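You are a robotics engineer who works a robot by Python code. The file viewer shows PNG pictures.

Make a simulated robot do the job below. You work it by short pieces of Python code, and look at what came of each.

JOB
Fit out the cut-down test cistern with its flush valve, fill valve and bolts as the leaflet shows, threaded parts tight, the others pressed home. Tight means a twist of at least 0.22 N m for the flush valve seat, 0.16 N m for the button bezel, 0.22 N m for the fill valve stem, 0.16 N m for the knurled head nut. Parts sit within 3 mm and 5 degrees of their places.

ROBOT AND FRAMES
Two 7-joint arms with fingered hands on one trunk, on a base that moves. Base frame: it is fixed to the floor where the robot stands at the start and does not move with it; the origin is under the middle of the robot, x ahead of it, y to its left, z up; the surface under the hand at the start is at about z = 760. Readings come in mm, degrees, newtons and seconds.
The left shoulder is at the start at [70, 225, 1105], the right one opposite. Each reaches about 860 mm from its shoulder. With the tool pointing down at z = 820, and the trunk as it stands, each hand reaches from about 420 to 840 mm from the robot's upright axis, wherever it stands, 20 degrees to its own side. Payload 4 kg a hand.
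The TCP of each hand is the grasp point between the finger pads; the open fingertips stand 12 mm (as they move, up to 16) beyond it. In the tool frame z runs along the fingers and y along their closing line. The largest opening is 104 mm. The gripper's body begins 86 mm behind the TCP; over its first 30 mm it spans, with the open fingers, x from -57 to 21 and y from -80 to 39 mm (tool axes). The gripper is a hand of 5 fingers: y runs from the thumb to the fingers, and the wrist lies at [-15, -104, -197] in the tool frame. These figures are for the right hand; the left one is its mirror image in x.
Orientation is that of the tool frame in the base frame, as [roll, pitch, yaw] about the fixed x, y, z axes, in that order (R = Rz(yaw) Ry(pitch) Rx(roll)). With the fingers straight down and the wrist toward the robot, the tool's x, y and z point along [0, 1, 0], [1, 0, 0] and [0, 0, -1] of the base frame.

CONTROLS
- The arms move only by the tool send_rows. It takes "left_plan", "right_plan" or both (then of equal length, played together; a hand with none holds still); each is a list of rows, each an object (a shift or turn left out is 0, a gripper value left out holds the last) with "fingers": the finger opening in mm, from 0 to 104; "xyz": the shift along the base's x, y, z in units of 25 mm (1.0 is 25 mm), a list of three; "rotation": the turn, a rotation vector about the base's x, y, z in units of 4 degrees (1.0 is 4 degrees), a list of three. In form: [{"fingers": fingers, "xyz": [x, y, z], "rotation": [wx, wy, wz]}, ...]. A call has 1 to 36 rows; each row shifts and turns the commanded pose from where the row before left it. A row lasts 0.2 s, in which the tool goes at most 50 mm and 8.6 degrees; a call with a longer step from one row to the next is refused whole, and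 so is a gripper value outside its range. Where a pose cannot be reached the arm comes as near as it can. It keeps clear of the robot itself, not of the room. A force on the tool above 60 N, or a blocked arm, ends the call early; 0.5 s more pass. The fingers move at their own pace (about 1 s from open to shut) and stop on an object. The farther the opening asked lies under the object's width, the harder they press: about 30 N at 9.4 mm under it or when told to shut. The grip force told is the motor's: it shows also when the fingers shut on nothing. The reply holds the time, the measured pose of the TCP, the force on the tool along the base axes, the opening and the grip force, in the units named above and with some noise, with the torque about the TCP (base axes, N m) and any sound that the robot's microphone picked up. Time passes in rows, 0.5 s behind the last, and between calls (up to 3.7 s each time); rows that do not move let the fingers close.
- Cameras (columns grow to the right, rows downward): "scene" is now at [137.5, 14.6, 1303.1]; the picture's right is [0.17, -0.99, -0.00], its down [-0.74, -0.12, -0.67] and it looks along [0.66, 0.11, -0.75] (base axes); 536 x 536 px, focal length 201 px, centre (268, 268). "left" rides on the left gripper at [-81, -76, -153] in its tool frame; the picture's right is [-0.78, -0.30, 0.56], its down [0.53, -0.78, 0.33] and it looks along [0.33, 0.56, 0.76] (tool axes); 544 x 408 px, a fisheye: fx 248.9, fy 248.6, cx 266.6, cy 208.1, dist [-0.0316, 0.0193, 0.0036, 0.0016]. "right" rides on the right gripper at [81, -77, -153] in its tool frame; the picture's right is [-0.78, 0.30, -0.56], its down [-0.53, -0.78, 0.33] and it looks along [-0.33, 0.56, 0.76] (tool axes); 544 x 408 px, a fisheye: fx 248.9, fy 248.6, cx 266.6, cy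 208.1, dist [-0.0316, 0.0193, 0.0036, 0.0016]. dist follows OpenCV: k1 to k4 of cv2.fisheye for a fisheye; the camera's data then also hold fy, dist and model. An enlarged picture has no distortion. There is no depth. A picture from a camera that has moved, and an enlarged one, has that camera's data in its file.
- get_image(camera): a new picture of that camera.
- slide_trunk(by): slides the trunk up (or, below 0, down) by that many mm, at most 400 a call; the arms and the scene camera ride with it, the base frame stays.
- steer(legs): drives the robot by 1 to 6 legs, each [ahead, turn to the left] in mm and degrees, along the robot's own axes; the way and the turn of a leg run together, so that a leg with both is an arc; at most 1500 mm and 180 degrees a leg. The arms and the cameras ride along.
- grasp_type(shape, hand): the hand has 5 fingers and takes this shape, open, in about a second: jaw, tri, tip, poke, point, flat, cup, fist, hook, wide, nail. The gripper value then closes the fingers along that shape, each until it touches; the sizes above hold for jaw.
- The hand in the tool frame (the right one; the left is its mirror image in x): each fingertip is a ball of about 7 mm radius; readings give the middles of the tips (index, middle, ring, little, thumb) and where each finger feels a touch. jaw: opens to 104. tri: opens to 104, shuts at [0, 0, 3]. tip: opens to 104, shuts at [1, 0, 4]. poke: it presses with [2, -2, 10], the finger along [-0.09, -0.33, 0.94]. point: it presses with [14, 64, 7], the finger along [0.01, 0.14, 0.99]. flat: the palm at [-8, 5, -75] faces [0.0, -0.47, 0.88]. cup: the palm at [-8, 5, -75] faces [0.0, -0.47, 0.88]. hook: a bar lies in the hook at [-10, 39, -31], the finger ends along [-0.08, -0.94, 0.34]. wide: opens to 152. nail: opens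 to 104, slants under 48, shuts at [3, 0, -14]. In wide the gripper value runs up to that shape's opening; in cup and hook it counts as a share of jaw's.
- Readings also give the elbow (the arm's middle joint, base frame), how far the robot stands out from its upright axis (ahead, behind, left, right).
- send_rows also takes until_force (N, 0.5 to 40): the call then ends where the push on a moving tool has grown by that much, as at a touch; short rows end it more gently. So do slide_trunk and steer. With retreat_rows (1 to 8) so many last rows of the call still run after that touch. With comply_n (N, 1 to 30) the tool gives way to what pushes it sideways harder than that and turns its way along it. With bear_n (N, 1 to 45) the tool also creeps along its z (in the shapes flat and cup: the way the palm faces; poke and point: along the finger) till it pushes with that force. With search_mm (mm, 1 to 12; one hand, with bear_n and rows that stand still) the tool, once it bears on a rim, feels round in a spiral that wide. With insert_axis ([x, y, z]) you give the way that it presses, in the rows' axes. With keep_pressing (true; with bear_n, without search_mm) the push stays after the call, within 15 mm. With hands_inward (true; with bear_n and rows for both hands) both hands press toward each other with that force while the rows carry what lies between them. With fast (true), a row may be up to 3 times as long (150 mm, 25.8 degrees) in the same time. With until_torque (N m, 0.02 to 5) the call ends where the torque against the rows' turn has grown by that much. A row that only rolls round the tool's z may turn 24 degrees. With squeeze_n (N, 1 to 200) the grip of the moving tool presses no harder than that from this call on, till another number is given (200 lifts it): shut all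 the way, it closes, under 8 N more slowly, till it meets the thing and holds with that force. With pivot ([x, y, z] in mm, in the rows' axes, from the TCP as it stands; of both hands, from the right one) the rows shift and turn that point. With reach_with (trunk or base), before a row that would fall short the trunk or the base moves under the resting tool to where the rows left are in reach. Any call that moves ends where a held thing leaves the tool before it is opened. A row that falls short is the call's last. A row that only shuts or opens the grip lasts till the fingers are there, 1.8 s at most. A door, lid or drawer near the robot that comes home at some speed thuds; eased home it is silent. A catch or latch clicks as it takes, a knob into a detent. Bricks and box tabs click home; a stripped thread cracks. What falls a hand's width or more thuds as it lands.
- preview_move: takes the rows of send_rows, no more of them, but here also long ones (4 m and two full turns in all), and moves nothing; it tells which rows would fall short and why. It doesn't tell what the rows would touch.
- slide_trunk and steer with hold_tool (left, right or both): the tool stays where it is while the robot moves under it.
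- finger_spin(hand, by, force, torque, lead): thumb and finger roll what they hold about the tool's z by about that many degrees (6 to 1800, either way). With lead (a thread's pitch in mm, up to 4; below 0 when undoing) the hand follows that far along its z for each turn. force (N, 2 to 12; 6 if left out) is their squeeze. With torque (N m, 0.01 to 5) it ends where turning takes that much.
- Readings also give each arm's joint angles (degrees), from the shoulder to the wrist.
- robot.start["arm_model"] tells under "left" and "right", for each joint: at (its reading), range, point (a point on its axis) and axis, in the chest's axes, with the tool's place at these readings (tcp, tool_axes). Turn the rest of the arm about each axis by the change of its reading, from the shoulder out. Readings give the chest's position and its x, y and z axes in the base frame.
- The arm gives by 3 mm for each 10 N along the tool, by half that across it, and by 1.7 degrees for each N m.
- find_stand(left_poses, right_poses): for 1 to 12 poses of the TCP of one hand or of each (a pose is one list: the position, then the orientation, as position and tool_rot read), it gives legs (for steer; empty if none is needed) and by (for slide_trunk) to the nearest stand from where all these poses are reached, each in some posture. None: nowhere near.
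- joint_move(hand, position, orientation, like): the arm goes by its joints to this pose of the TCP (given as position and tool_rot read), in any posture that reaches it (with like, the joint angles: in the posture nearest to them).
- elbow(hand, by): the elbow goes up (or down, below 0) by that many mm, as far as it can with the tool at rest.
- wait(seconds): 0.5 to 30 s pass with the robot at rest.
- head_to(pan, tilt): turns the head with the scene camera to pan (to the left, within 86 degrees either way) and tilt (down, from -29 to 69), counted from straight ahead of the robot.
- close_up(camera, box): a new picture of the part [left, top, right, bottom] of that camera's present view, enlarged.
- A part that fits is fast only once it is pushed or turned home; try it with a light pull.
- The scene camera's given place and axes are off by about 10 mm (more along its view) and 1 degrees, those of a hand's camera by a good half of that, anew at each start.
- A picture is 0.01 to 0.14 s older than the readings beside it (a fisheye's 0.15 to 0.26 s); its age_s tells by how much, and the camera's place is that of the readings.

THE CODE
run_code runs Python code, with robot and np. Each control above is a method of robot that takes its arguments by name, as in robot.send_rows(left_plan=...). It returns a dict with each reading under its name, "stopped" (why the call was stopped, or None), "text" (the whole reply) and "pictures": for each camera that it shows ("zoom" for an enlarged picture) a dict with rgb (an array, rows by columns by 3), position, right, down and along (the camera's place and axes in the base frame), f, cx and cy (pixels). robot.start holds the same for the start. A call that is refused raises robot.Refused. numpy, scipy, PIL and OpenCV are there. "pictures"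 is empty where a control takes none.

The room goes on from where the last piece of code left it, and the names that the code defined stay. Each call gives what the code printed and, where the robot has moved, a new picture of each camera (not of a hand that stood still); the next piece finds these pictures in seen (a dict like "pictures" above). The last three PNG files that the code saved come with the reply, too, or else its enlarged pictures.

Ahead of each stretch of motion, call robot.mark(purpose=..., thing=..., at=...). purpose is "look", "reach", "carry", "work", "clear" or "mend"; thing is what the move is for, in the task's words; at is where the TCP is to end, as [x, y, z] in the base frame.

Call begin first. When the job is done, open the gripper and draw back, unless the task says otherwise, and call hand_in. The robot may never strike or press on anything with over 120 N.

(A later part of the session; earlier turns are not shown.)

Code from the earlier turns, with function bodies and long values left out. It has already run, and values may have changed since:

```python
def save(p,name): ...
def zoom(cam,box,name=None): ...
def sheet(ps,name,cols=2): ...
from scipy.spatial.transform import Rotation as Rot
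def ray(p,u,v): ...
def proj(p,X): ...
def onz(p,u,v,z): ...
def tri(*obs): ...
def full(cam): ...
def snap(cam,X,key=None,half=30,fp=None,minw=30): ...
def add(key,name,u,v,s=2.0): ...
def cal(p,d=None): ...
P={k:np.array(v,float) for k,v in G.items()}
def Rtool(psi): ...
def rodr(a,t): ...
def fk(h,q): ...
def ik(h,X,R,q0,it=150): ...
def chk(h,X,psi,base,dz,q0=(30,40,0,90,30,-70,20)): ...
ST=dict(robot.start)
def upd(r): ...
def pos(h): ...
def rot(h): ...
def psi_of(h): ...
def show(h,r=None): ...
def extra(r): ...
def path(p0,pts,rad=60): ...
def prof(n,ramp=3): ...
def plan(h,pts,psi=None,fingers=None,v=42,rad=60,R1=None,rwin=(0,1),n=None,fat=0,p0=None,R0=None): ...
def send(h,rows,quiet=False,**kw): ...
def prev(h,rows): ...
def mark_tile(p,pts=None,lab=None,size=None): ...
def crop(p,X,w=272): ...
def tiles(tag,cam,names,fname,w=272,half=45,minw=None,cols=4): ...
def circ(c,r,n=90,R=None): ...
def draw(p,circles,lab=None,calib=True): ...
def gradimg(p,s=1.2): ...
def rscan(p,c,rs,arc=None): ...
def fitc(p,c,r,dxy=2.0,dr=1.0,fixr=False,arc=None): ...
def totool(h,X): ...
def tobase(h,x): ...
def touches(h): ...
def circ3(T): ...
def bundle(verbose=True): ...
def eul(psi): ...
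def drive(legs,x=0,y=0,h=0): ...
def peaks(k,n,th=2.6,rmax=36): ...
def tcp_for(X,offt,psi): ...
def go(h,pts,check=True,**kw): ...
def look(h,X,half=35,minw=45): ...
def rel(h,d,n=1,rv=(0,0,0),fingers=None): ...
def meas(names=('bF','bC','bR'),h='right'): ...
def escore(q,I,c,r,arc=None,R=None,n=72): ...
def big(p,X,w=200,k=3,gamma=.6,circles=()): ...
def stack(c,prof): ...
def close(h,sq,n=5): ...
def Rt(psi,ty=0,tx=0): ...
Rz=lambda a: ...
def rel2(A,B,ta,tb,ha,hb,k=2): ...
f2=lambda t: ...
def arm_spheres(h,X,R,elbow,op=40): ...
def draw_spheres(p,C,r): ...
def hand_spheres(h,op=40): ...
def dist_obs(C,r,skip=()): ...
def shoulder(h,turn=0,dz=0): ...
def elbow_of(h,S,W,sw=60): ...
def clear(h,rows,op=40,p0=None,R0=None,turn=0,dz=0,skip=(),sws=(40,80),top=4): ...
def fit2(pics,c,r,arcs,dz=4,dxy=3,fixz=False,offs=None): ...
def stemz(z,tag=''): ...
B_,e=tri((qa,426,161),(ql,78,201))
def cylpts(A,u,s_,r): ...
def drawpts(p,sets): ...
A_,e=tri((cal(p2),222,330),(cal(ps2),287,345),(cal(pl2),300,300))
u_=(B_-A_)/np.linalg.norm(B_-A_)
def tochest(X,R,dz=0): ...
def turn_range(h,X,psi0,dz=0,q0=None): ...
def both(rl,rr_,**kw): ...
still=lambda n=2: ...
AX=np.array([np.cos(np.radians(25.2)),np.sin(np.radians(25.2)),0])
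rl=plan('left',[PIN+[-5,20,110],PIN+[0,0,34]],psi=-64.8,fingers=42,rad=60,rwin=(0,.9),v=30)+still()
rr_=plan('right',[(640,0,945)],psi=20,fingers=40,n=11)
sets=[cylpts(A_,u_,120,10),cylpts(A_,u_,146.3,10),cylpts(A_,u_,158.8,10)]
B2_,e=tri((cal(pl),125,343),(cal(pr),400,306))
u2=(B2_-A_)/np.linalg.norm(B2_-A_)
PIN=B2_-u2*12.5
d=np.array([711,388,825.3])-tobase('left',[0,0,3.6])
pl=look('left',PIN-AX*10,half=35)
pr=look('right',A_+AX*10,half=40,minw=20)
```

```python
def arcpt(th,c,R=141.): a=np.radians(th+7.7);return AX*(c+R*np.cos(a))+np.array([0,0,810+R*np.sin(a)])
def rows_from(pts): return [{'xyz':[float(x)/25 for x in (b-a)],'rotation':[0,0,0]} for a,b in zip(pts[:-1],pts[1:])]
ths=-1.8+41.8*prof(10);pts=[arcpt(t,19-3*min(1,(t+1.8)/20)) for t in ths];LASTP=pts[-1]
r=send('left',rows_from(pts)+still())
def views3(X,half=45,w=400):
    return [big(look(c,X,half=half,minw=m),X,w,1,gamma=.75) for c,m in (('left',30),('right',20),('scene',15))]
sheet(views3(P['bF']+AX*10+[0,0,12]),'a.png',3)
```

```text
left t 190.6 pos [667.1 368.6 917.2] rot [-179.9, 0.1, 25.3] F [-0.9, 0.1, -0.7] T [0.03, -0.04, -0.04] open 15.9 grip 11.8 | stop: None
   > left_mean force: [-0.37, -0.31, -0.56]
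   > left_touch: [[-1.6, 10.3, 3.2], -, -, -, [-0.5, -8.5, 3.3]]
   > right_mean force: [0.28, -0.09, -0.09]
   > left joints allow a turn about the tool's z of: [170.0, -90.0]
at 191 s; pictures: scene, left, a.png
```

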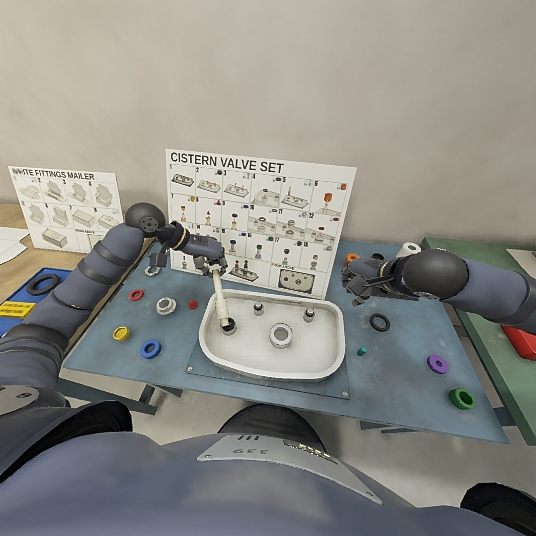

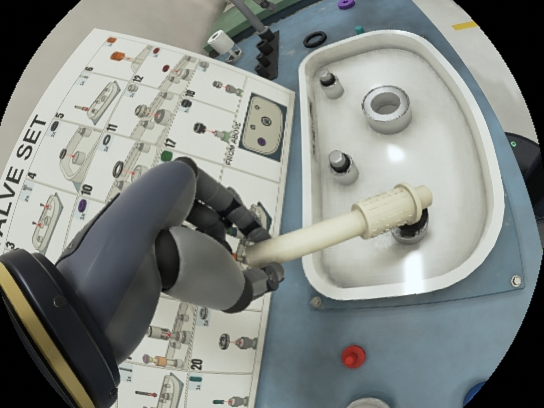

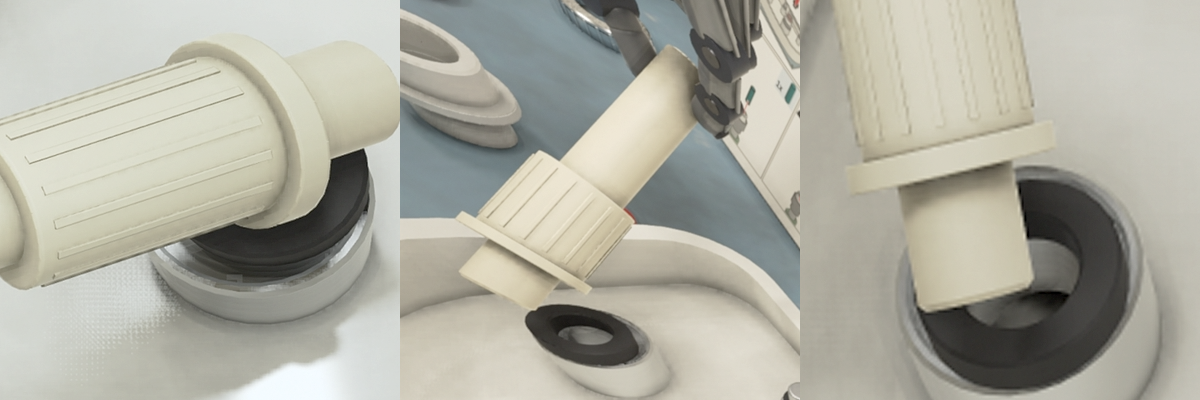

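```python
go('left',[pos('left')+[-15,-7,60],(610,340,1002)],v=28,rad=50)
r=send('left',[{'fingers':0}]*6,squeeze_n=3.5)
X=pos('left')+[-30,-15,-80]
sheet([big(look(c,X,half=110,minw=m),X,544,1,gamma=.8) for c,m in (('right',20),('scene',15))],'a.png',2)
```

```text
left t 192.5 pos [ 612.2  340.5 1000.9] rot [-179.9, 0.0, 25.2] F [-0.2, -0.4, -0.1] T [0.03, -0.03, -0.02] open 15.9 grip 12.0 | stop: None
   > left_touch: [[-1.1, 9.7, 3.2], -, -, -, [0.1, -9.0, 2.9]]
   > left joints allow a turn about the tool's z of: [180.0, -150.0]
   q [36.4, 51.8, -17.4, 127.6, 85.5, -90.7, -9.7] elbow [413.4, 628.0, 1015.8] chest z 1172.2
left t 193.8 pos [ 612.3  340.6 1000.7] rot [-179.9, 0.2, 25.3] F [0.2, 0.9, -1.2] T [0.03, -0.01, -0.03] open 13.5 grip 3.3 | stop: None
   > left_mean force: [-0.21, 0.25, -0.41]
   > left_touch: [[-0.9, 11.3, 3.9], -, -, -, [-1.6, -8.5, 2.1]]
   > right_mean force: [-0.13, -0.11, 0.06]
   > left joints allow a turn about the tool's z of: [180.0, -150.0]
at 194 s; pictures: scene, left, a.png
```

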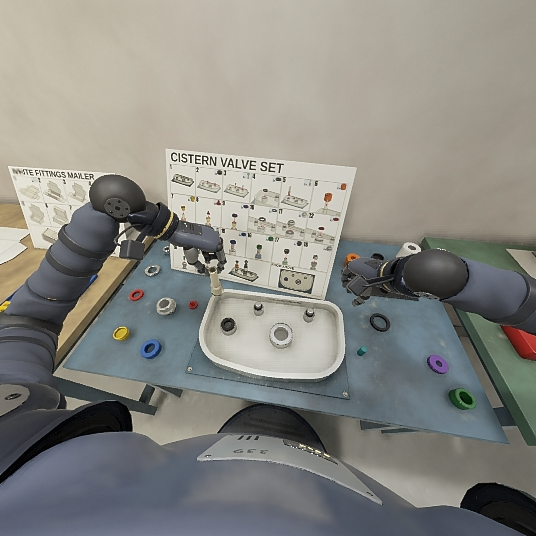

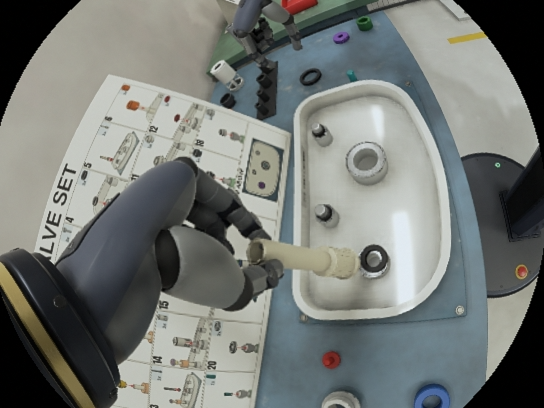

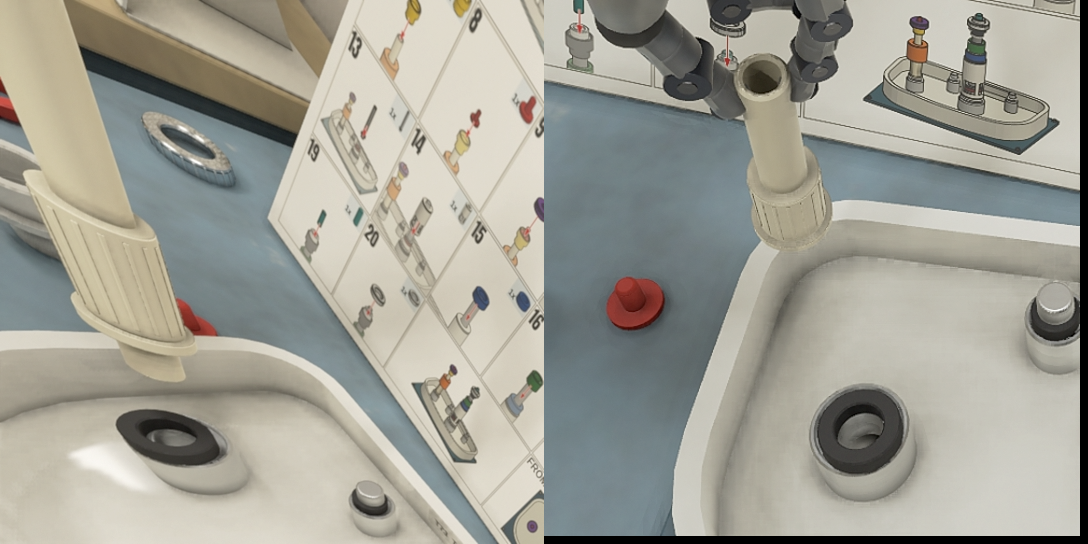

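```python
r=upd(robot.wait(seconds=2.0));show('left');extra(r)
X=tobase('left',[0,1,110]);V=[look(c,X,half=50,minw=m) for c,m in (('left',30),('right',20),('scene',15))]
p0=tobase('left',[0,1.3,0]);prof_=[(p0[2]-77,15),(p0[2]-128,18),(p0[2]-149,10)]
Vw=[look(c,P['bF'],half=30,minw=m) for c,m in (('left',30),('right',20),('scene',15))]
sheet([draw(x,stack(p0,prof_)).resize((362,362)) for x in V]+[draw(x,stack(P['bF'],[(817.3,19),(817.3,11)])).resize((362,362)) for x in Vw],'a.png',3)
```

```text
left t 195.8 pos [ 612.2  340.6 1000.7] rot [-179.9, 0.2, 25.3] F [0.1, -0.7, -0.4] T [0.01, -0.04, 0.02] open 9.6 grip 2.9 | stop: None
   > left_mean force: [-0.01, -0.17, -0.54]
   > left_touch: [[-1.2, 9.7, 4.0], -, -, -, [-0.9, -9.0, 3.3]]
   > right_mean force: [0.0, -0.09, -0.07]
at 196 s; pictures: scene, left, a.png
```

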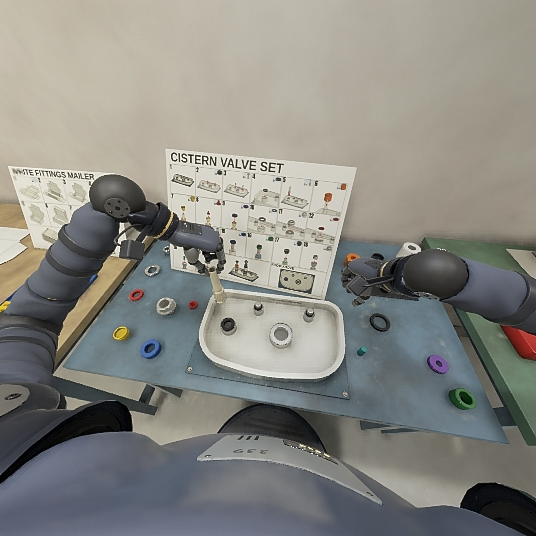

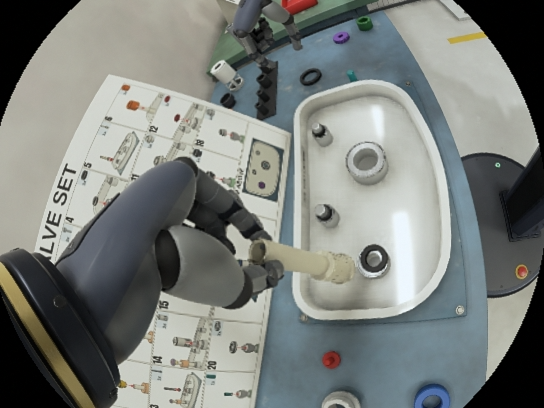

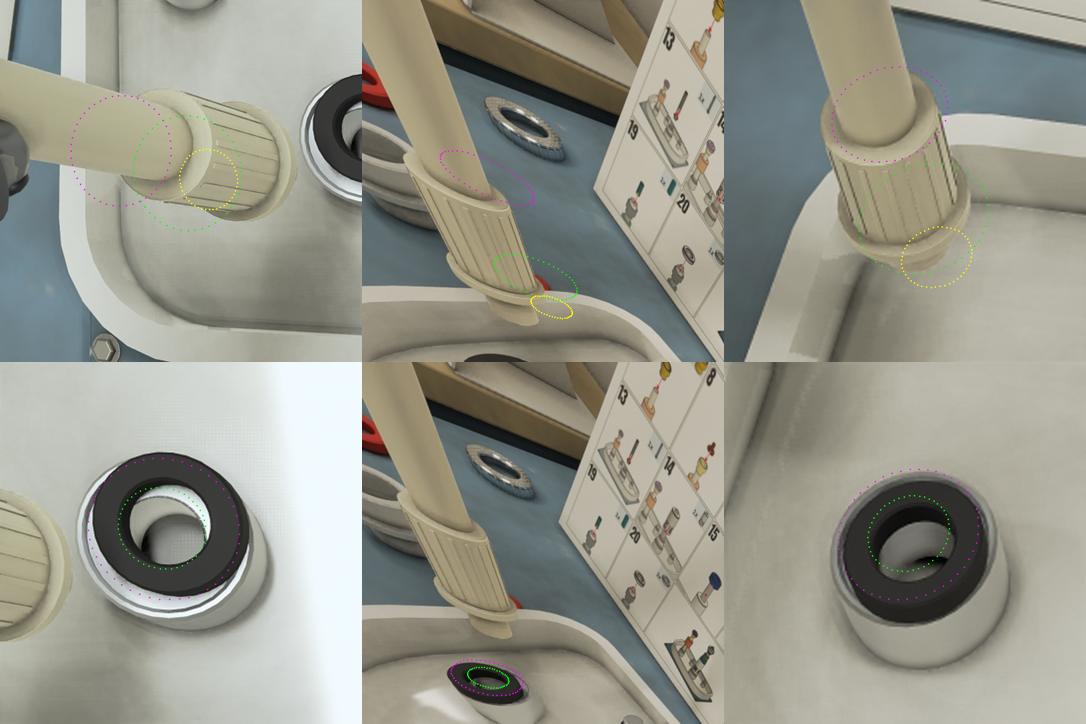

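```python
r=send('left',[{'fingers':0}]*5,squeeze_n=18)
def stem_axis(h,guess,cams=None):
    top0=tobase(h,[0,1,-12]);pt=look(h,top0,half=25);ct,r_,sc=fitc(pt,top0,7.0,dxy=4,dr=.5);print('top',ct,r_,totool(h,ct))
    return pt,ct,r_
pt,ct,r_=stem_axis('left',None)
X=tobase('left',[-10,1,110]);V=[look(c,X,half=45,minw=m) for c,m in (('left',30),('scene',15),('right',20))]
sheet([draw(pt,[(ct,r_)])]+[draw(x,[]) for x in V],'a.png',2)
```

```text
left t 197.0 pos [ 612.2  340.6 1000.7] rot [-179.9, 0.2, 25.3] F [-0.3, 1.2, -0.5] T [0.02, 0.03, 0.02] open 9.0 grip 18.6 | stop: None
   > left_mean force: [-0.1, -0.12, -0.38]
   > left_touch: [[-0.4, 10.0, 4.1], -, -, -, [-0.4, -9.7, 2.4]]
   > right_mean force: [0.09, 0.29, 0.02]
   > left joints allow a turn about the tool's z of: [180.0, -150.0]
top [ 610.98  339.73 1012.7 ] 6.690884842303149 [ -1.52   0.25 -11.99]
at 197 s; pictures: scene, a.png
```

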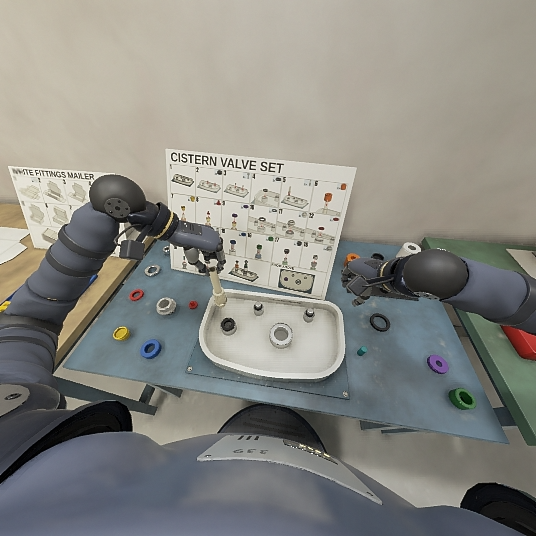

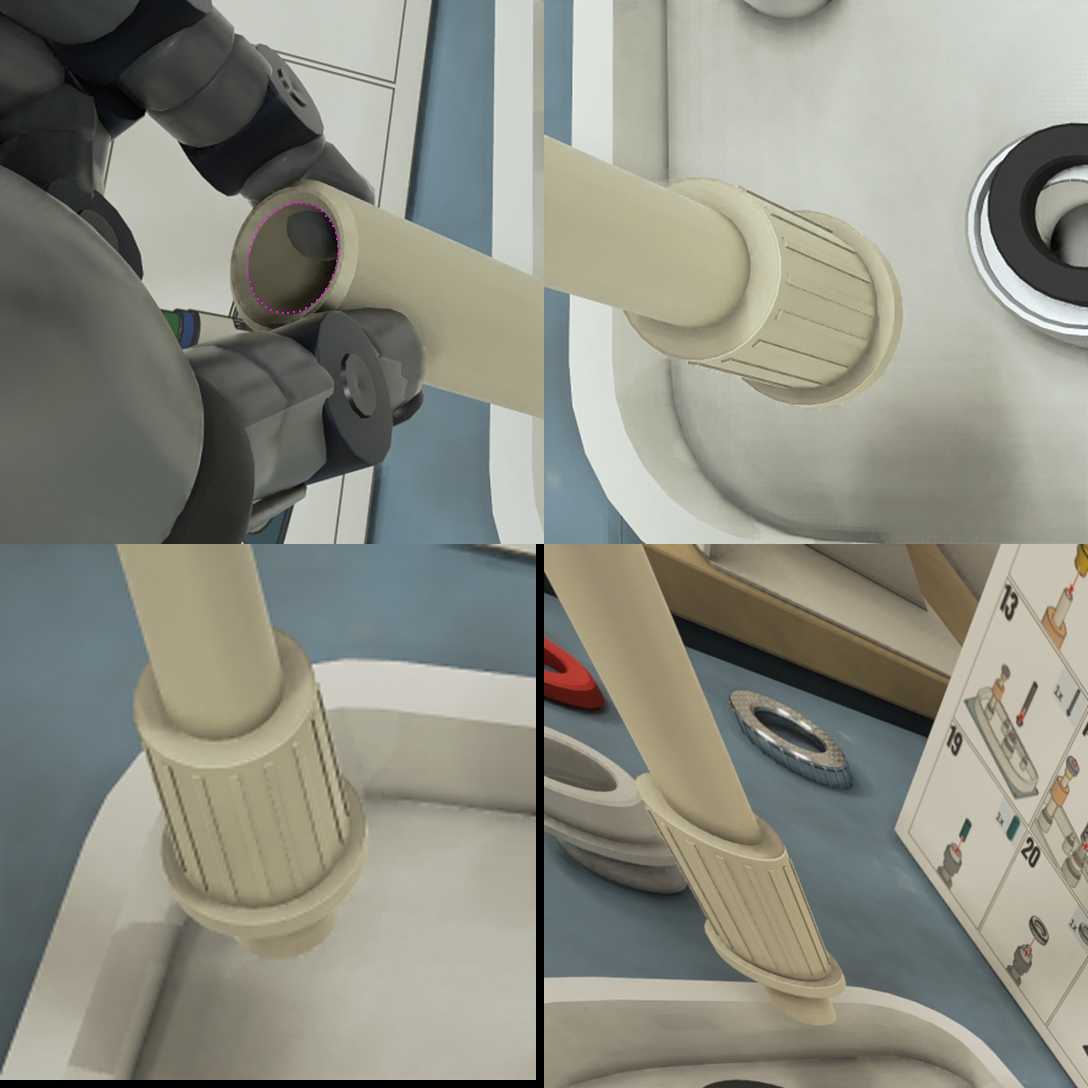

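```python
Q=[cal(x) for x in V]
kn,e=tri((Q[0],161,268),(Q[1],224,155),(Q[2],169.5,272));print('knurl',kn,e)
fl,e=tri((Q[0],271,309),(Q[1],265,288),(Q[2],231,411));print('flange',fl,e)
tp,e=tri((Q[1],284,377),(Q[2],258,464));print('tip',tp,e)
g=tobase('left',[-.4,.2,3.2]);print('grip',g)
for X in (kn,fl,tp): d=X-g;print(d,np.degrees(d[:2]/-d[2]))
for cam,m in (('left',30),('scene',15)):
    pp=look(cam,P['bF'],half=30,minw=m);c,r_,sc=fitc(pp,[565,319,817.5],19,dxy=4,dr=.3);print(cam,'washer',c-P['bF'],r_)
```

```text
knurl [607.25 341.65 919.93] [0.9, 1.0, 0.7]
flange [605.69 343.08 874.01] [1.2, 3.1, 2.5]
tip [603.22 341.33 851.16] [0.9, 0.9]
grip [611.91 340.25 997.5 ]
[ -4.66   1.41 -77.57] [-3.45  1.04]
[  -6.22    2.83 -123.49] [-2.89  1.31]
[  -8.69    1.08 -146.34] [-3.4   0.42]
left washer [-1.84 -1.16  8.95] 19.544556569963905
scene washer [-6.36 -4.5   8.95] 18.820577844683058
at 197 s; pictures: 634_zoom.png, 636_zoom.png
```

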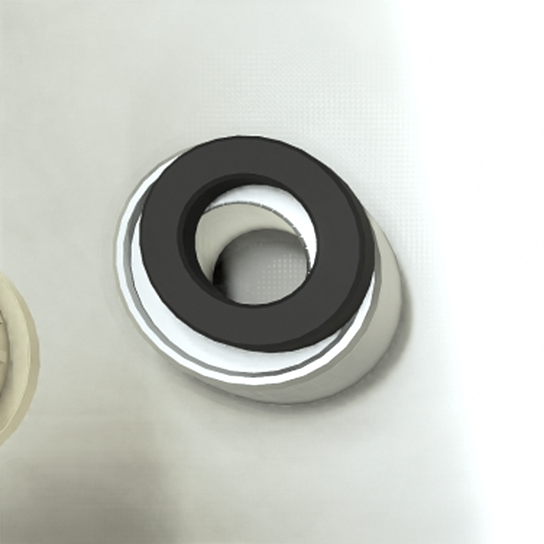

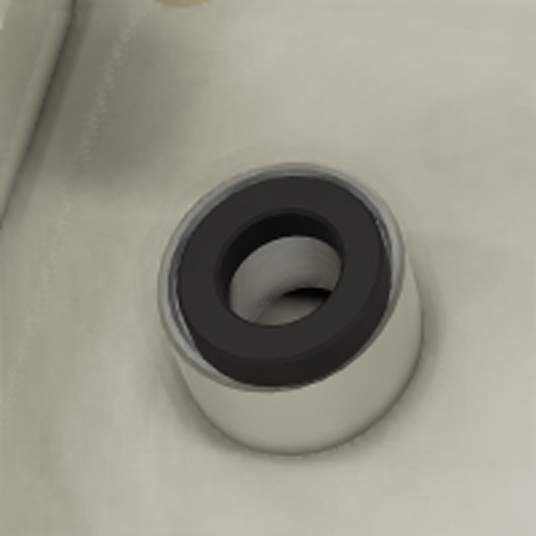

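```python
Rfix=Rot.from_rotvec([-0.9,-3.3,0],degrees=True).as_matrix()
WX=np.array([564.8,318.3,829.]);tipoff=Rfix@(tp-pos('left'));print(tipoff)
T=WX-tipoff
rows=plan('left',[T+[0,0,12],T],R1=Rfix@rot('left'),rad=12,v=10)+still(4)
r=send('left',rows)
X=np.array([565,319,835.]);V=[look(c,X,half=40,minw=m) for c,m in (('left',30),('scene',15),('right',20))]
z1=829;prof_=[(z1+71,15),(z1+25,18),(z1,10),(818,19)]
sheet([draw(x,stack(WX,prof_)) for x in V],'a.png',3)
```

```text
[  -0.36   -1.62 -149.8 ]
left t 199.7 pos [565.2 317.8 980.8] rot [177.9, -2.8, 25.3] F [0.3, 0.7, -1.1] T [-0.01, 0.01, 0.01] open 8.7 grip 17.7 | stop: None
   > left_mean force: [0.36, 0.08, -0.83]
   > left_touch: [[-1.0, 11.2, 4.9], -, -, -, [-1.3, -7.7, 2.5]]
   > right_mean force: [-0.15, 0.13, -0.05]
   > left joints allow a turn about the tool's z of: [200.0, -10.0]
at 200 s; pictures: scene, left, a.png
```

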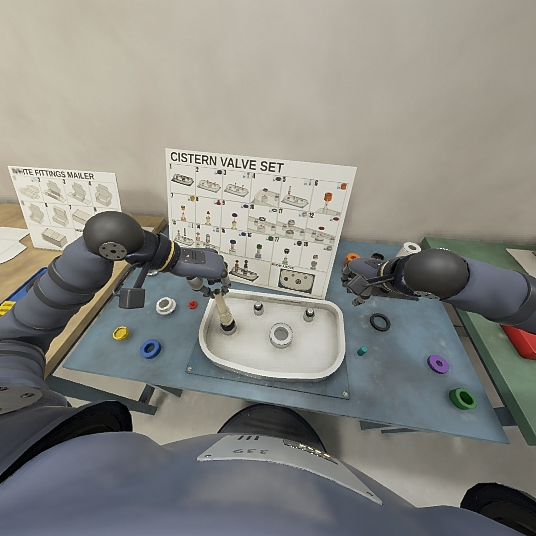

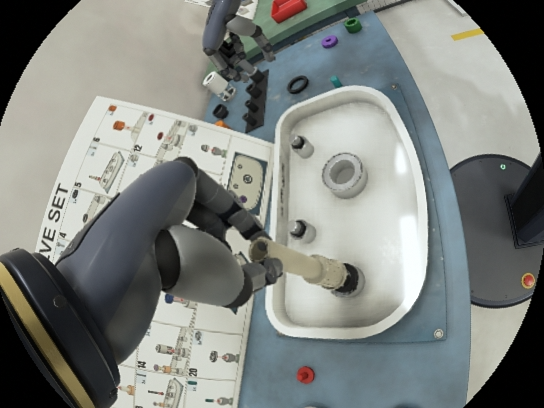

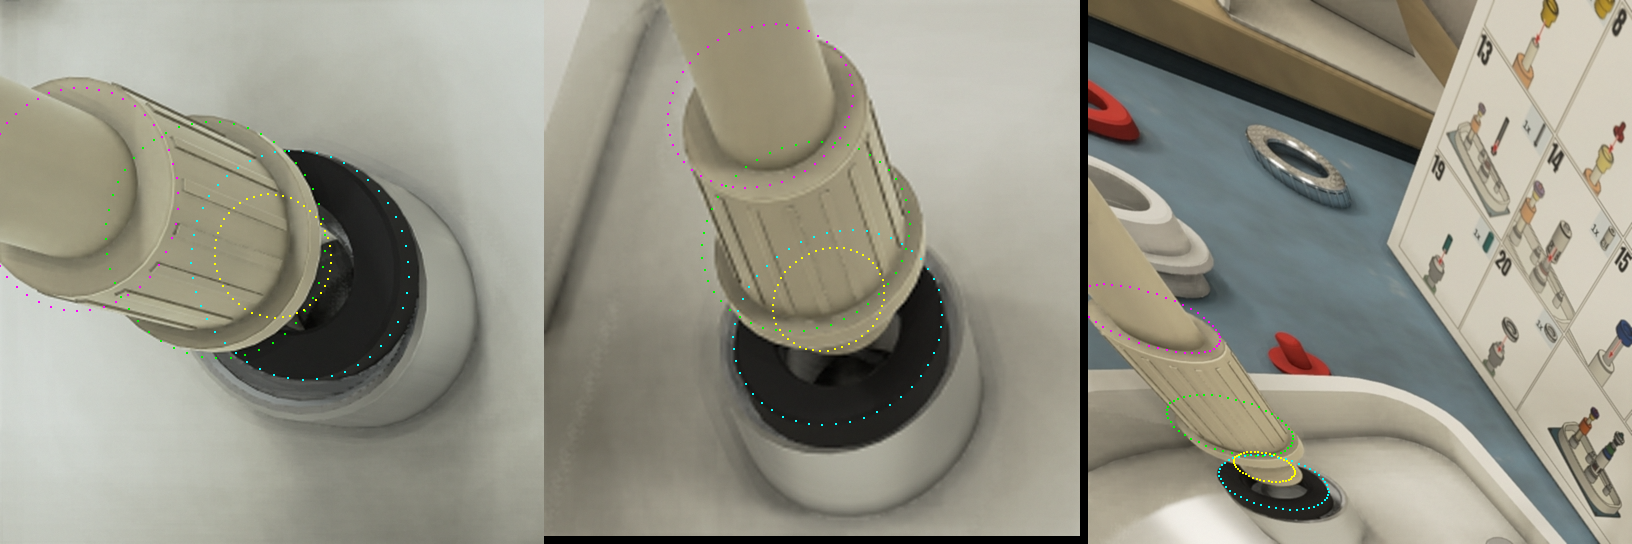

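```python
arcs=[(60,260),(115,315),(185,345)]
ws=[]
for x,a in zip(V,[(100,240),(150,290),(190,340)]):
    c,_,sc=fitc(x,[564.8,318.3,818],18.6,fixr=True,arc=a,dxy=2);ws.append(c);print('washer',c,round(sc,1))
offs=[w-ws[0] for w in ws]
kn,sc=fit2(V,[564.5,316.5,899],14.9,arcs,dz=3,dxy=2.4);print('knurl',kn,sc)
fl,sc=fit2(V,[564.5,316.5,852.5],17.9,arcs,dz=3,dxy=2.4);print('flange',fl,sc)
wz,sc=fit2(V,[564.8,318.3,818],18.8,[(100,240),(150,290),(190,340)],dz=2,dxy=1.8);print('washer3',wz,sc)
sheet([big(x,X,360,1,gamma=.8,circles=[(kn,14.9),(fl,17.9),(fl-[0,0,25],10),(wz,18.8),(wz,11.3)]) for x in V[:2]]+[big(V[2],X,180,2,gamma=.8,circles=[(kn,14.9),(fl,17.9),(fl-[0,0,25],10),(wz,18.8),(wz,11.3)])],'a.png',3)
```

```text
washer [562.69 318.81 818.  ] 7.2
washer [565.02 317.65 818.  ] 2.4
washer [565.68 319.64 818.  ] 2.6
knurl [564.05 316.69 896.91] 3.8703464346959784
flange [565.77 317.43 852.91] 5.457844714360495
washer3 [562.3  318.96 820.26] 3.741090468630722
at 200 s; pictures: a.png
```

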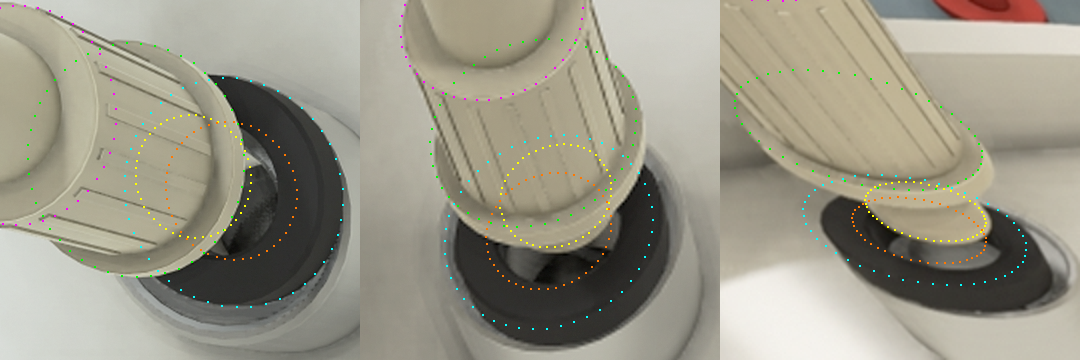

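```python
r=send('left',rel('left',[-2.1,1.5,-4],3)+rel('left',[0,0,-11.5],4),until_force=2)
if not r['stopped']:
    r=send('left',rel('left',[3.3,1.6,0],4)+still(3),until_force=2.5)
X=np.array([566,320,822.]);V=[look(c,X,half=35,minw=m) for c,m in (('left',30),('scene',15),('right',20))]
sheet([big(x,X,360,1,gamma=.7) for x in V[:2]]+[big(V[2],X,180,2,gamma=.7)],'a.png',3)
```

```text
left t 201.6 pos [563.8 319.2 965.7] rot [177.7, -2.7, 25.3] F [1.1, -0.1, -1.1] T [0.01, 0.0, 0.0] open 8.7 grip 18.2 | stop: None
   > left_touch: [[-1.1, 11.6, 4.3], -, -, -, [-0.8, -8.1, 2.9]]
   > left joints allow a turn about the tool's z of: [200.0, -10.0]
left t 203.1 pos [564.6 320.8 965.5] rot [177.7, -2.7, 25.3] F [-0.7, 0.0, -0.3] T [0.01, -0.01, -0.04] open 8.7 grip 18.1 | stop: None
   > left_mean force: [-0.17, -0.11, -0.54]
   > left_touch: [[-1.2, 11.0, 4.3], -, -, -, [-1.2, -7.6, 2.9]]
   > right_mean force: [0.01, 0.02, -0.42]
   > left joints allow a turn about the tool's z of: [200.0, -10.0]
at 203 s; pictures: scene, left, a.png
```

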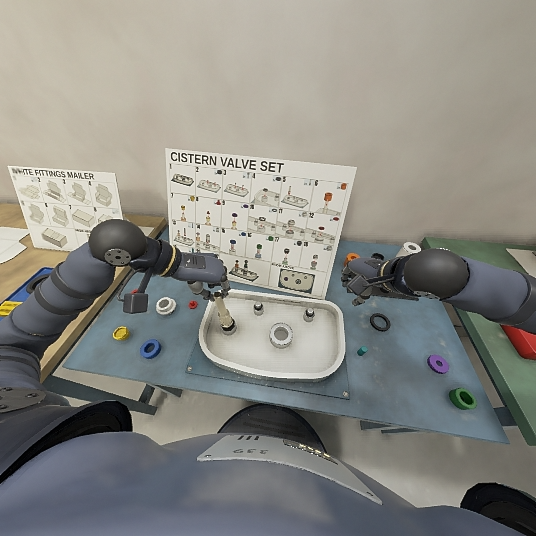

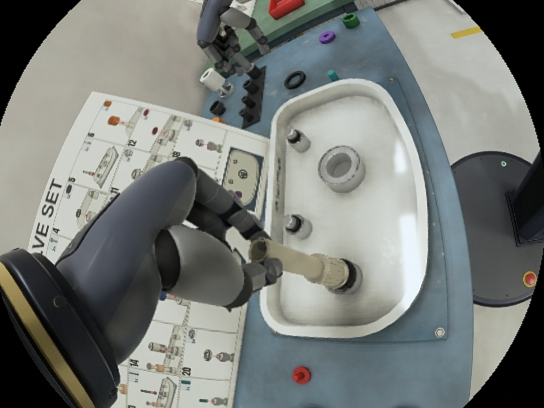

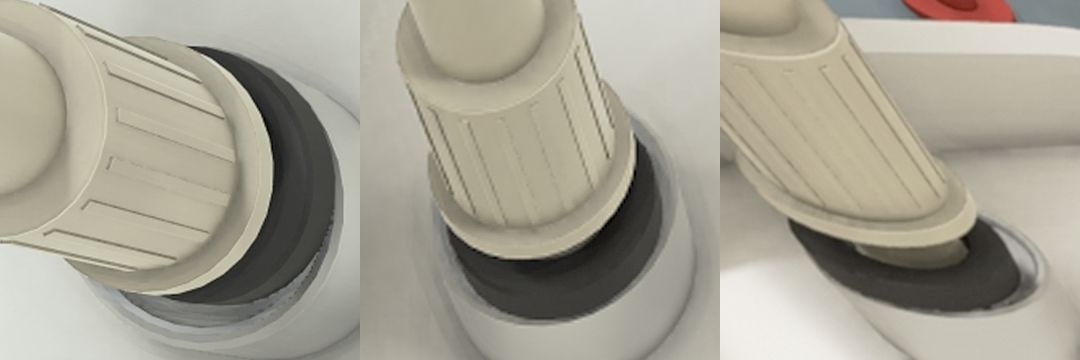

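```python
def ov(V,X,circles,k=(1,1,2)): sheet([big(x,X,360//kk,kk,gamma=.7,circles=circles) for x,kk in zip(V,k)],'a.png',3)
bF=P['bF']
ov(V,X,[(np.array([bF[0],bF[1],809]),23),(np.array([bF[0],bF[1],817]),19),(np.array([bF[0],bF[1],837]),18),(np.array([bF[0],bF[1],782]),23)])
```

```text
at 203 s; pictures: a.png
```

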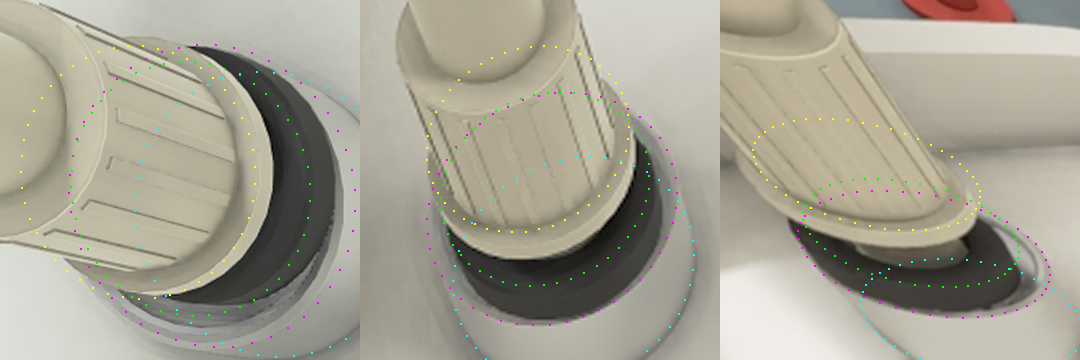

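```python
r=send('left',rel('left',[3.0,2.3,0],3)+still(3))
X=np.array([566,320,822.]);V=[look(c,X,half=35,minw=m) for c,m in (('left',30),('scene',15),('right',20))]
ov(V,X,[(np.array([bF[0],bF[1],809]),23),(np.array([bF[0],bF[1],817]),19),(np.array([bF[0],bF[1],837]),18)])
```

```text
left t 204.4 pos [568.  323.3 964.7] rot [177.7, -2.7, 25.3] F [0.3, -0.1, 0.1] T [-0.03, -0.04, 0.0] open 8.7 grip 18.3 | stop: None
   > left_mean force: [0.06, -0.15, -0.51]
   > left_touch: [[-1.2, 11.2, 3.6], -, -, -, [-1.5, -8.3, 3.8]]
   > right_mean force: [-0.24, 0.26, 0.13]
   > left joints allow a turn about the tool's z of: [200.0, -10.0]
at 205 s; pictures: scene, a.png
```

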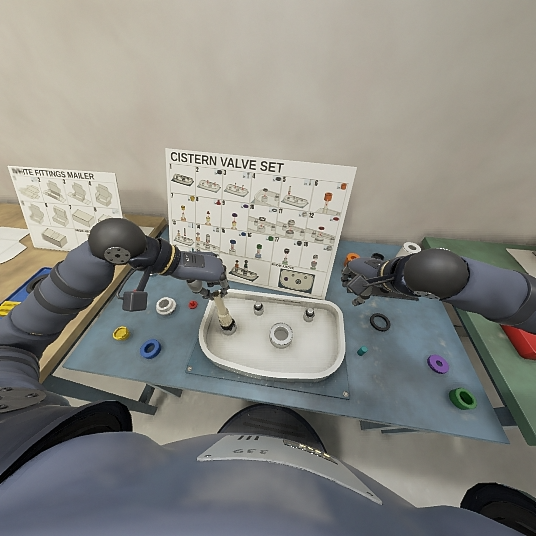

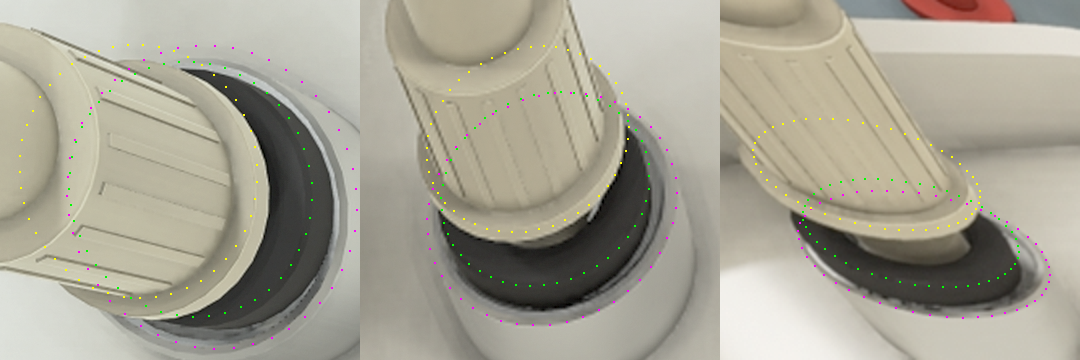

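```python
r=send('left',rel('left',[0,-1.4,-1],2)+rel('left',[0,0,-16],8),until_force=4)
X=np.array([566,320,822.]);V=[look(c,X,half=35,minw=m) for c,m in (('left',30),('scene',15),('right',20))]
zf=pos('left')[2]-128
ov(V,X,[(np.array([bF[0],bF[1],809]),23),(np.array([bF[0],bF[1],817]),19),(np.array([bF[0],bF[1],zf]),18)])
```

```text
left t 206.9 pos [567.9 322.3 954.6] rot [177.7, -2.7, 25.4] F [-0.8, 0.6, 1.5] T [0.01, 0.03, 0.02] open 8.7 grip 18.0 | stop: stopped in row 9 (left hand): the force on the tool changed by as much as was asked; the commanded pose now lies on the row's line, as far along as the tool got
   > left_touch: [[-1.6, 11.0, 4.4], -, -, -, [-1.2, -8.0, 2.6]]
   > left joints allow a turn about the tool's z of: [200.0, -10.0]
   > stopped in row 9 (left hand): the force on the tool changed by as much as was asked; the commanded pose now lies on the row's line, as far along as the tool got
at 207 s; pictures: scene, left, a.png
```

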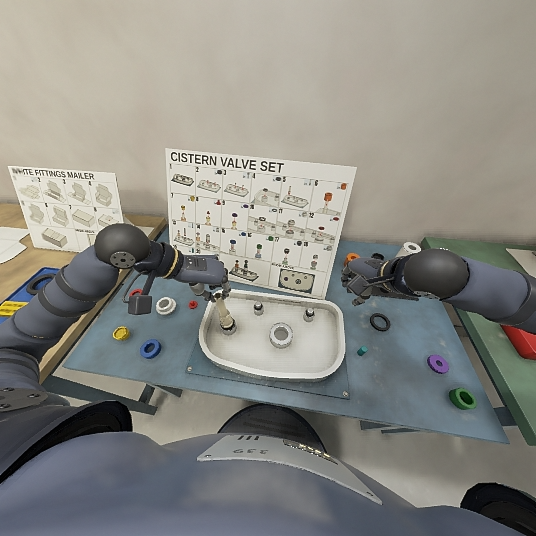

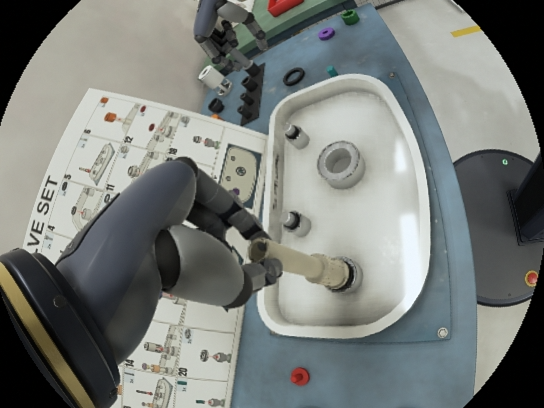

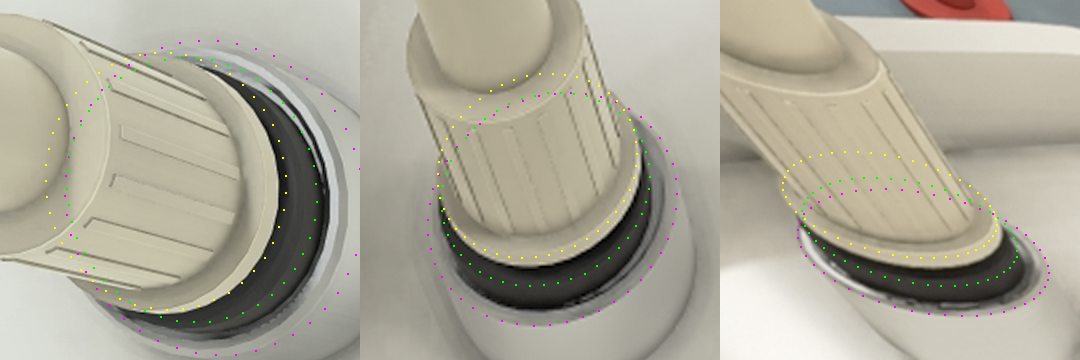

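```python
def turn(h,deg,piv_tool,step=8.4,**kw):
    n=int(np.ceil(abs(deg)/step));rows=rel(h,[0,0,0],n,rv=(0,0,-deg))   # deg>0: clockwise seen from above
    piv=[float(x) for x in rot(h)@np.array(piv_tool,float)]
    t=robot.preview_move(**{h+'_plan':rows})['text']
    if not t.startswith('every row is in reach'): print('NOT SENT',t[:400]);return None
    a0=psi_of(h);z0=pos(h)[2];r=send(h,rows,pivot=piv,**kw);print('   turned',round((a0-psi_of(h))%360,1),'dz',round(pos(h)[2]-z0,1),'q',ST[h+'_joint angles']);return r
robot.mark(purpose='work',thing='screw in the fill valve stem',at=[567.5,321,950])
r=turn('left',185,[-1.3,1.3,3.3],bear_n=5,insert_axis=[0,0,-1],until_torque=0.29)
V=[look(c,X,half=35,minw=m) for c,m in (('left',30),('scene',15),('right',20))]
ov(V,X,[(np.array([bF[0],bF[1],809]),23),(np.array([bF[0],bF[1],817]),19),(np.array([bF[0],bF[1],826.6]),18)])
```

```text
left t 211.9 pos [568.4 319.9 952.9] rot [177.6, -2.6, -159.5] F [0.4, 2.5, 4.9] T [-0.01, 0.02, 0.02] open 9.5 grip 18.3 | stop: None
   > left_touch: [[-1.8, 9.4, 2.9], -, -, -, [-1.3, -9.2, 2.8]]
   > left joints allow a turn about the tool's z of: [10.0, -210.0]
   turned 184.9 dz -1.7 q [96.6, 29.6, -101.9, 116.8, 106.1, -116.5, -161.0]
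at 212 s; pictures: scene, left, a.png
```

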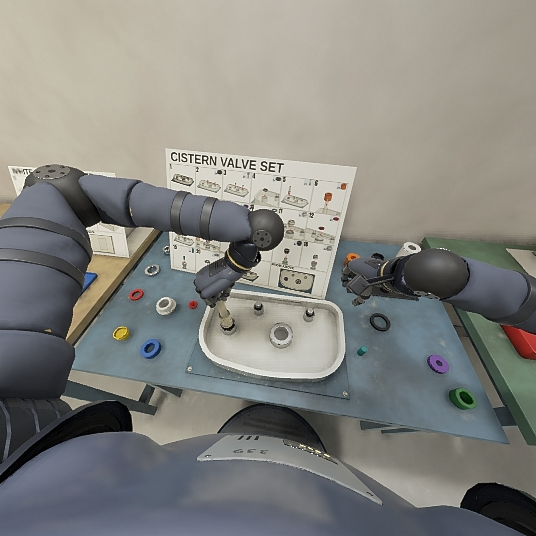

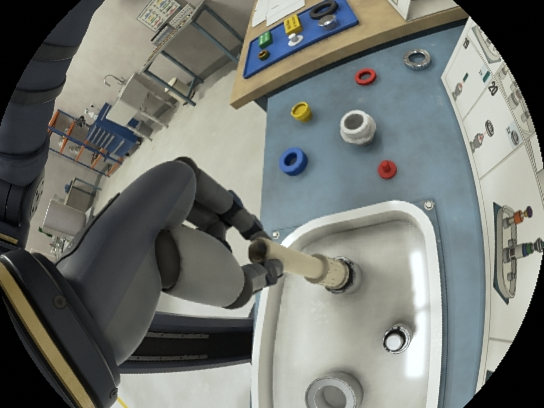

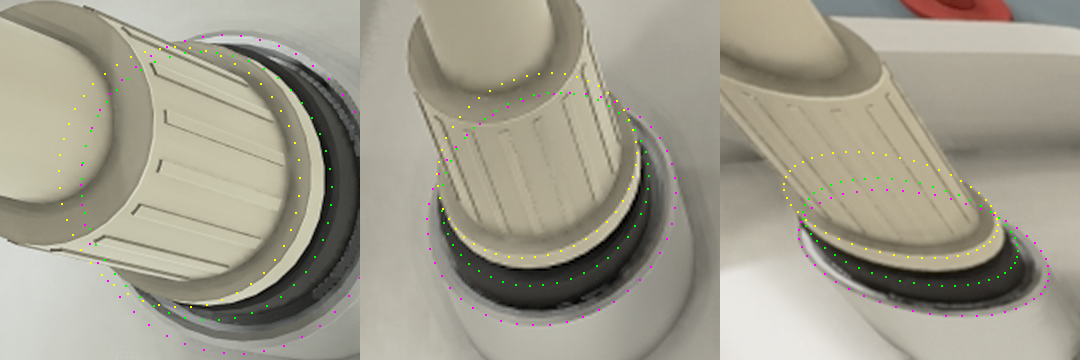

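```python
r=send('left',rel('left',[0,0,7],3)+still(3))
```

```text
left t 213.1 pos [568.5 318.8 956.2] rot [177.7, -2.8, -159.5] F [-1.4, 3.2, -8.3] T [0.0, -0.01, 0.05] open 9.4 grip 18.1 | stop: None
   > left_mean force: [-1.45, 2.24, -8.77]
   > left_touch: [[-1.0, 9.7, 3.7], -, -, -, [-0.3, -8.9, 2.7]]
   > right_mean force: [0.12, 0.02, 0.3]
   > left joints allow a turn about the tool's z of: [10.0, -210.0]
at 213 s; pictures: scene
```

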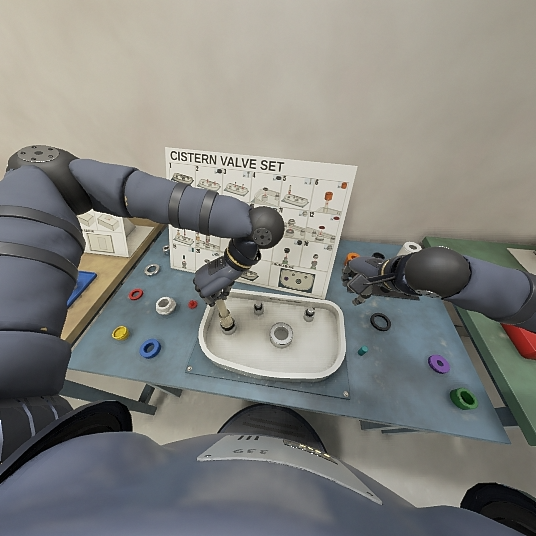

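```python
r=send('left',rel('left',[0,0,-4.5],1)+[{'fingers':40}]);print(ST['left_fingertips'])
def wind(h,deg,target,psi_end,fingers=None,step=None):
    "turn the empty hand about the vertical by deg (counter-clockwise positive), ending upright at target"
    R0=rot(h);Rm=Rz(deg)@R0;err=Rot.from_matrix(Rtool(psi_end)@Rm.T).as_rotvec(degrees=True);d=np.array(target)-pos(h)
    rows=[]
    if np.linalg.norm(err[:2])>0.8 or np.linalg.norm(d)>0.8:
        e0=Rz(-deg)@err;k=2 if np.linalg.norm(e0)>4 else 1
        rows+=rel(h,d,k,rv=(e0[0],e0[1],0))
    n=int(np.ceil(abs(deg)/(step or 22)));rows+=rel(h,[0,0,0],n,rv=(0,0,deg+err[2]))
    if fingers is not None: rows[0]['fingers']=fingers
    return rows
if ST['left_opening']>30:
    rows=wind('left',192,[567.2,320.4,952],psi_of('left')+192)
    print(robot.preview_move(left_plan=rows)['text'][:200])
    try: r=send('left',rows+still(1))
    except robot.Refused as e: print(e)
    X=tobase('left',[0,0,-11]);pt=look('left',X,half=25);ct,r_,sc=fitc(pt,X,10,dxy=4,dr=.5);print('top',ct,r_,totool('left',ct))
    ps=look('scene',X,half=25,minw=15)
    sheet([draw(pt,[(ct,r_)]),draw(ps,[(ct,r_)])],'a.png',2)
```

```text
left t 214.8 pos [568.  318.3 953.1] rot [177.7, -2.7, -159.6] F [0.5, 0.3, 0.1] T [0.0, -0.01, 0.01] open 40.9 grip 0.1 | stop: None
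   > left joints allow a turn about the tool's z of: [10.0, -210.0]
[[-0.4, 27.1, 4.5], [9.2, -4.0, -48.0], [23.7, -7.2, -57.2], [36.6, -9.2, -63.1], [0.2, -27.6, 3.2]]
every row is in reach
left fingertips at the last pose, as now bent (base frame): [[581.0, 297.0, 949.0], [572.0, 328.0, 1001.0], [583.0, 340.0, 1010.0], [592.0, 347.0, 1016.0], [552.0, 344.0, 950.0]]
left t 217.5 pos [566.  320.6 953. ] rot [-180.0, 0.2, 32.2] F [0.4, 0.2, -0.3] T [0.01, -0.03, 0.03] open 41.1 grip 0.1 | stop: None
   > left joints allow a turn about the tool's z of: [210.0, -10.0]
top [570.06 319.17 964.  ] 9.399335898460723 [  2.64   3.38 -11.01]
at 217 s; pictures: scene, left, a.png
```

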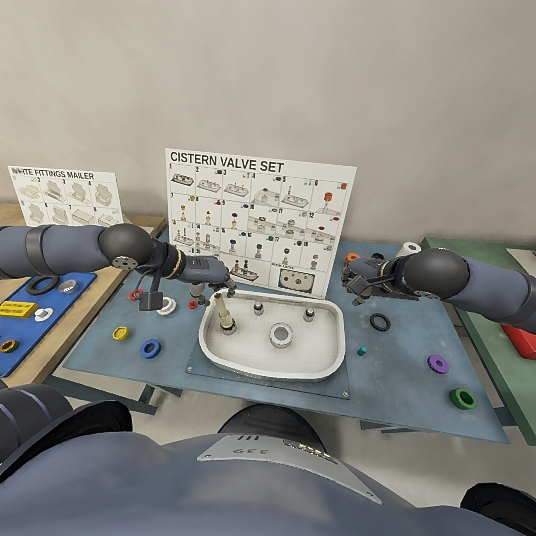

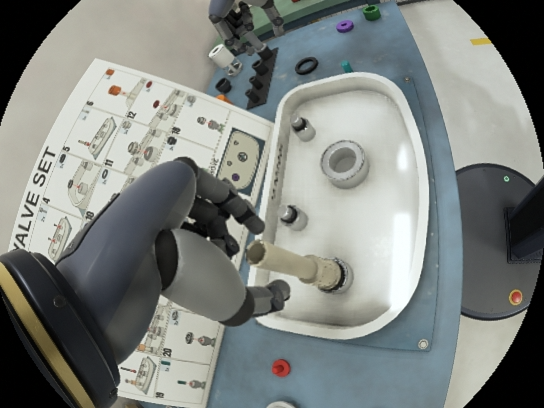

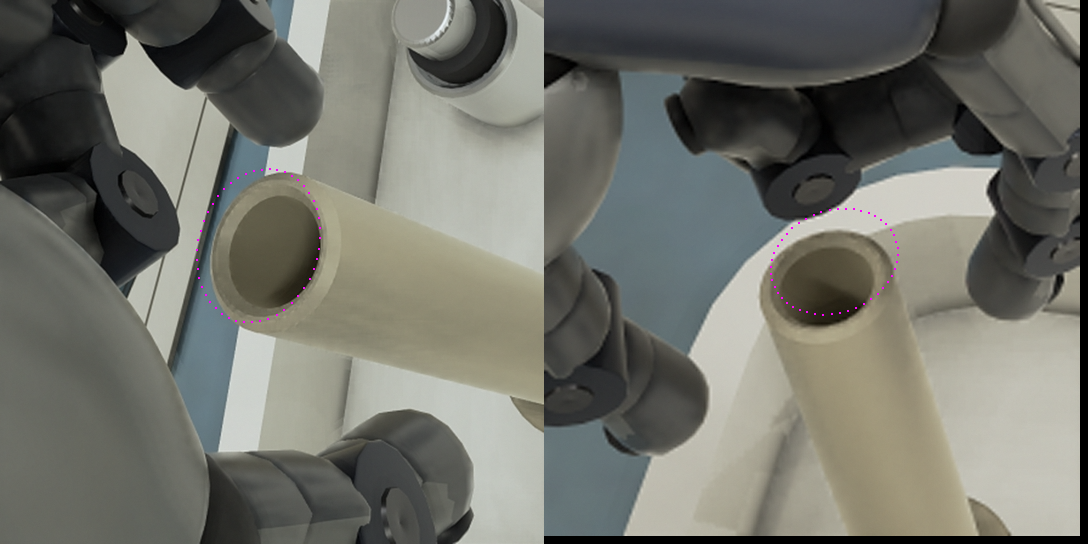

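```python
ct,e=tri((cal(pt),276,253),(cal(ps),282,284));print(ct,e,totool('left',ct))
for z in (960,962,964): print(z,onz(cal(pt),276,253,z),onz(cal(ps),282,284,z))
def grip(h,sq,d=(0,0,0),n=3):
    rows=rel(h,d,1,fingers=0) if np.linalg.norm(d)>0 else []
    r=send(h,rows+[{'fingers':0}]*n,squeeze_n=sq,quiet=True)
    if ST[h+'_finger_force']<0.6*min(sq,15): r=send(h,[{'fingers':0}]*2,quiet=True)
    T_=touches(h);print('   grip',ST[h+'_finger_force'],'open',ST[h+'_opening'],'F',ST.get(h+'_mean force'),T_);return r
grip('left',16,d=(1.0,-.3,-1.5),n=4)
T_=np.array(touches('left'));pv=T_.mean(0)
r=turn('left',200,[0,0,0],step=15,bear_n=3,until_torque=0.27)
```

```text
[567.08 319.81 963.04] [0.5, 0.5] [  0.45   1.24 -10.04]
960 [570.01 319.46 960.  ] [568.31 320.75 960.  ]
962 [568.48 319.75 962.  ] [567.13 319.97 962.  ]
964 [566.95 320.04 964.  ] [565.95 319.19 964.  ]
   grip 15.0 open 13.8 F [0.5, -0.45, 0.16] [[1.2, 9.2, 5.0], [-1.3, -10.3, 2.4]]
left t 222.2 pos [568.2 321.  950. ] rot [-180.0, 0.1, -168.1] F [0.1, 1.3, 3.1] T [0.02, 0.01, 0.05] open 15.6 grip 15.6 | stop: None
   > left_touch: [[-0.8, 9.0, 3.9], -, -, -, [-1.2, -10.3, 2.3]]
   > left joints allow a turn about the tool's z of: [10.0, -210.0]
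   turned 200.1 dz -2.0 q [96.0, 30.8, -100.9, 122.4, 99.3, -116.5, -164.7]
at 222 s; pictures: scene, left
```

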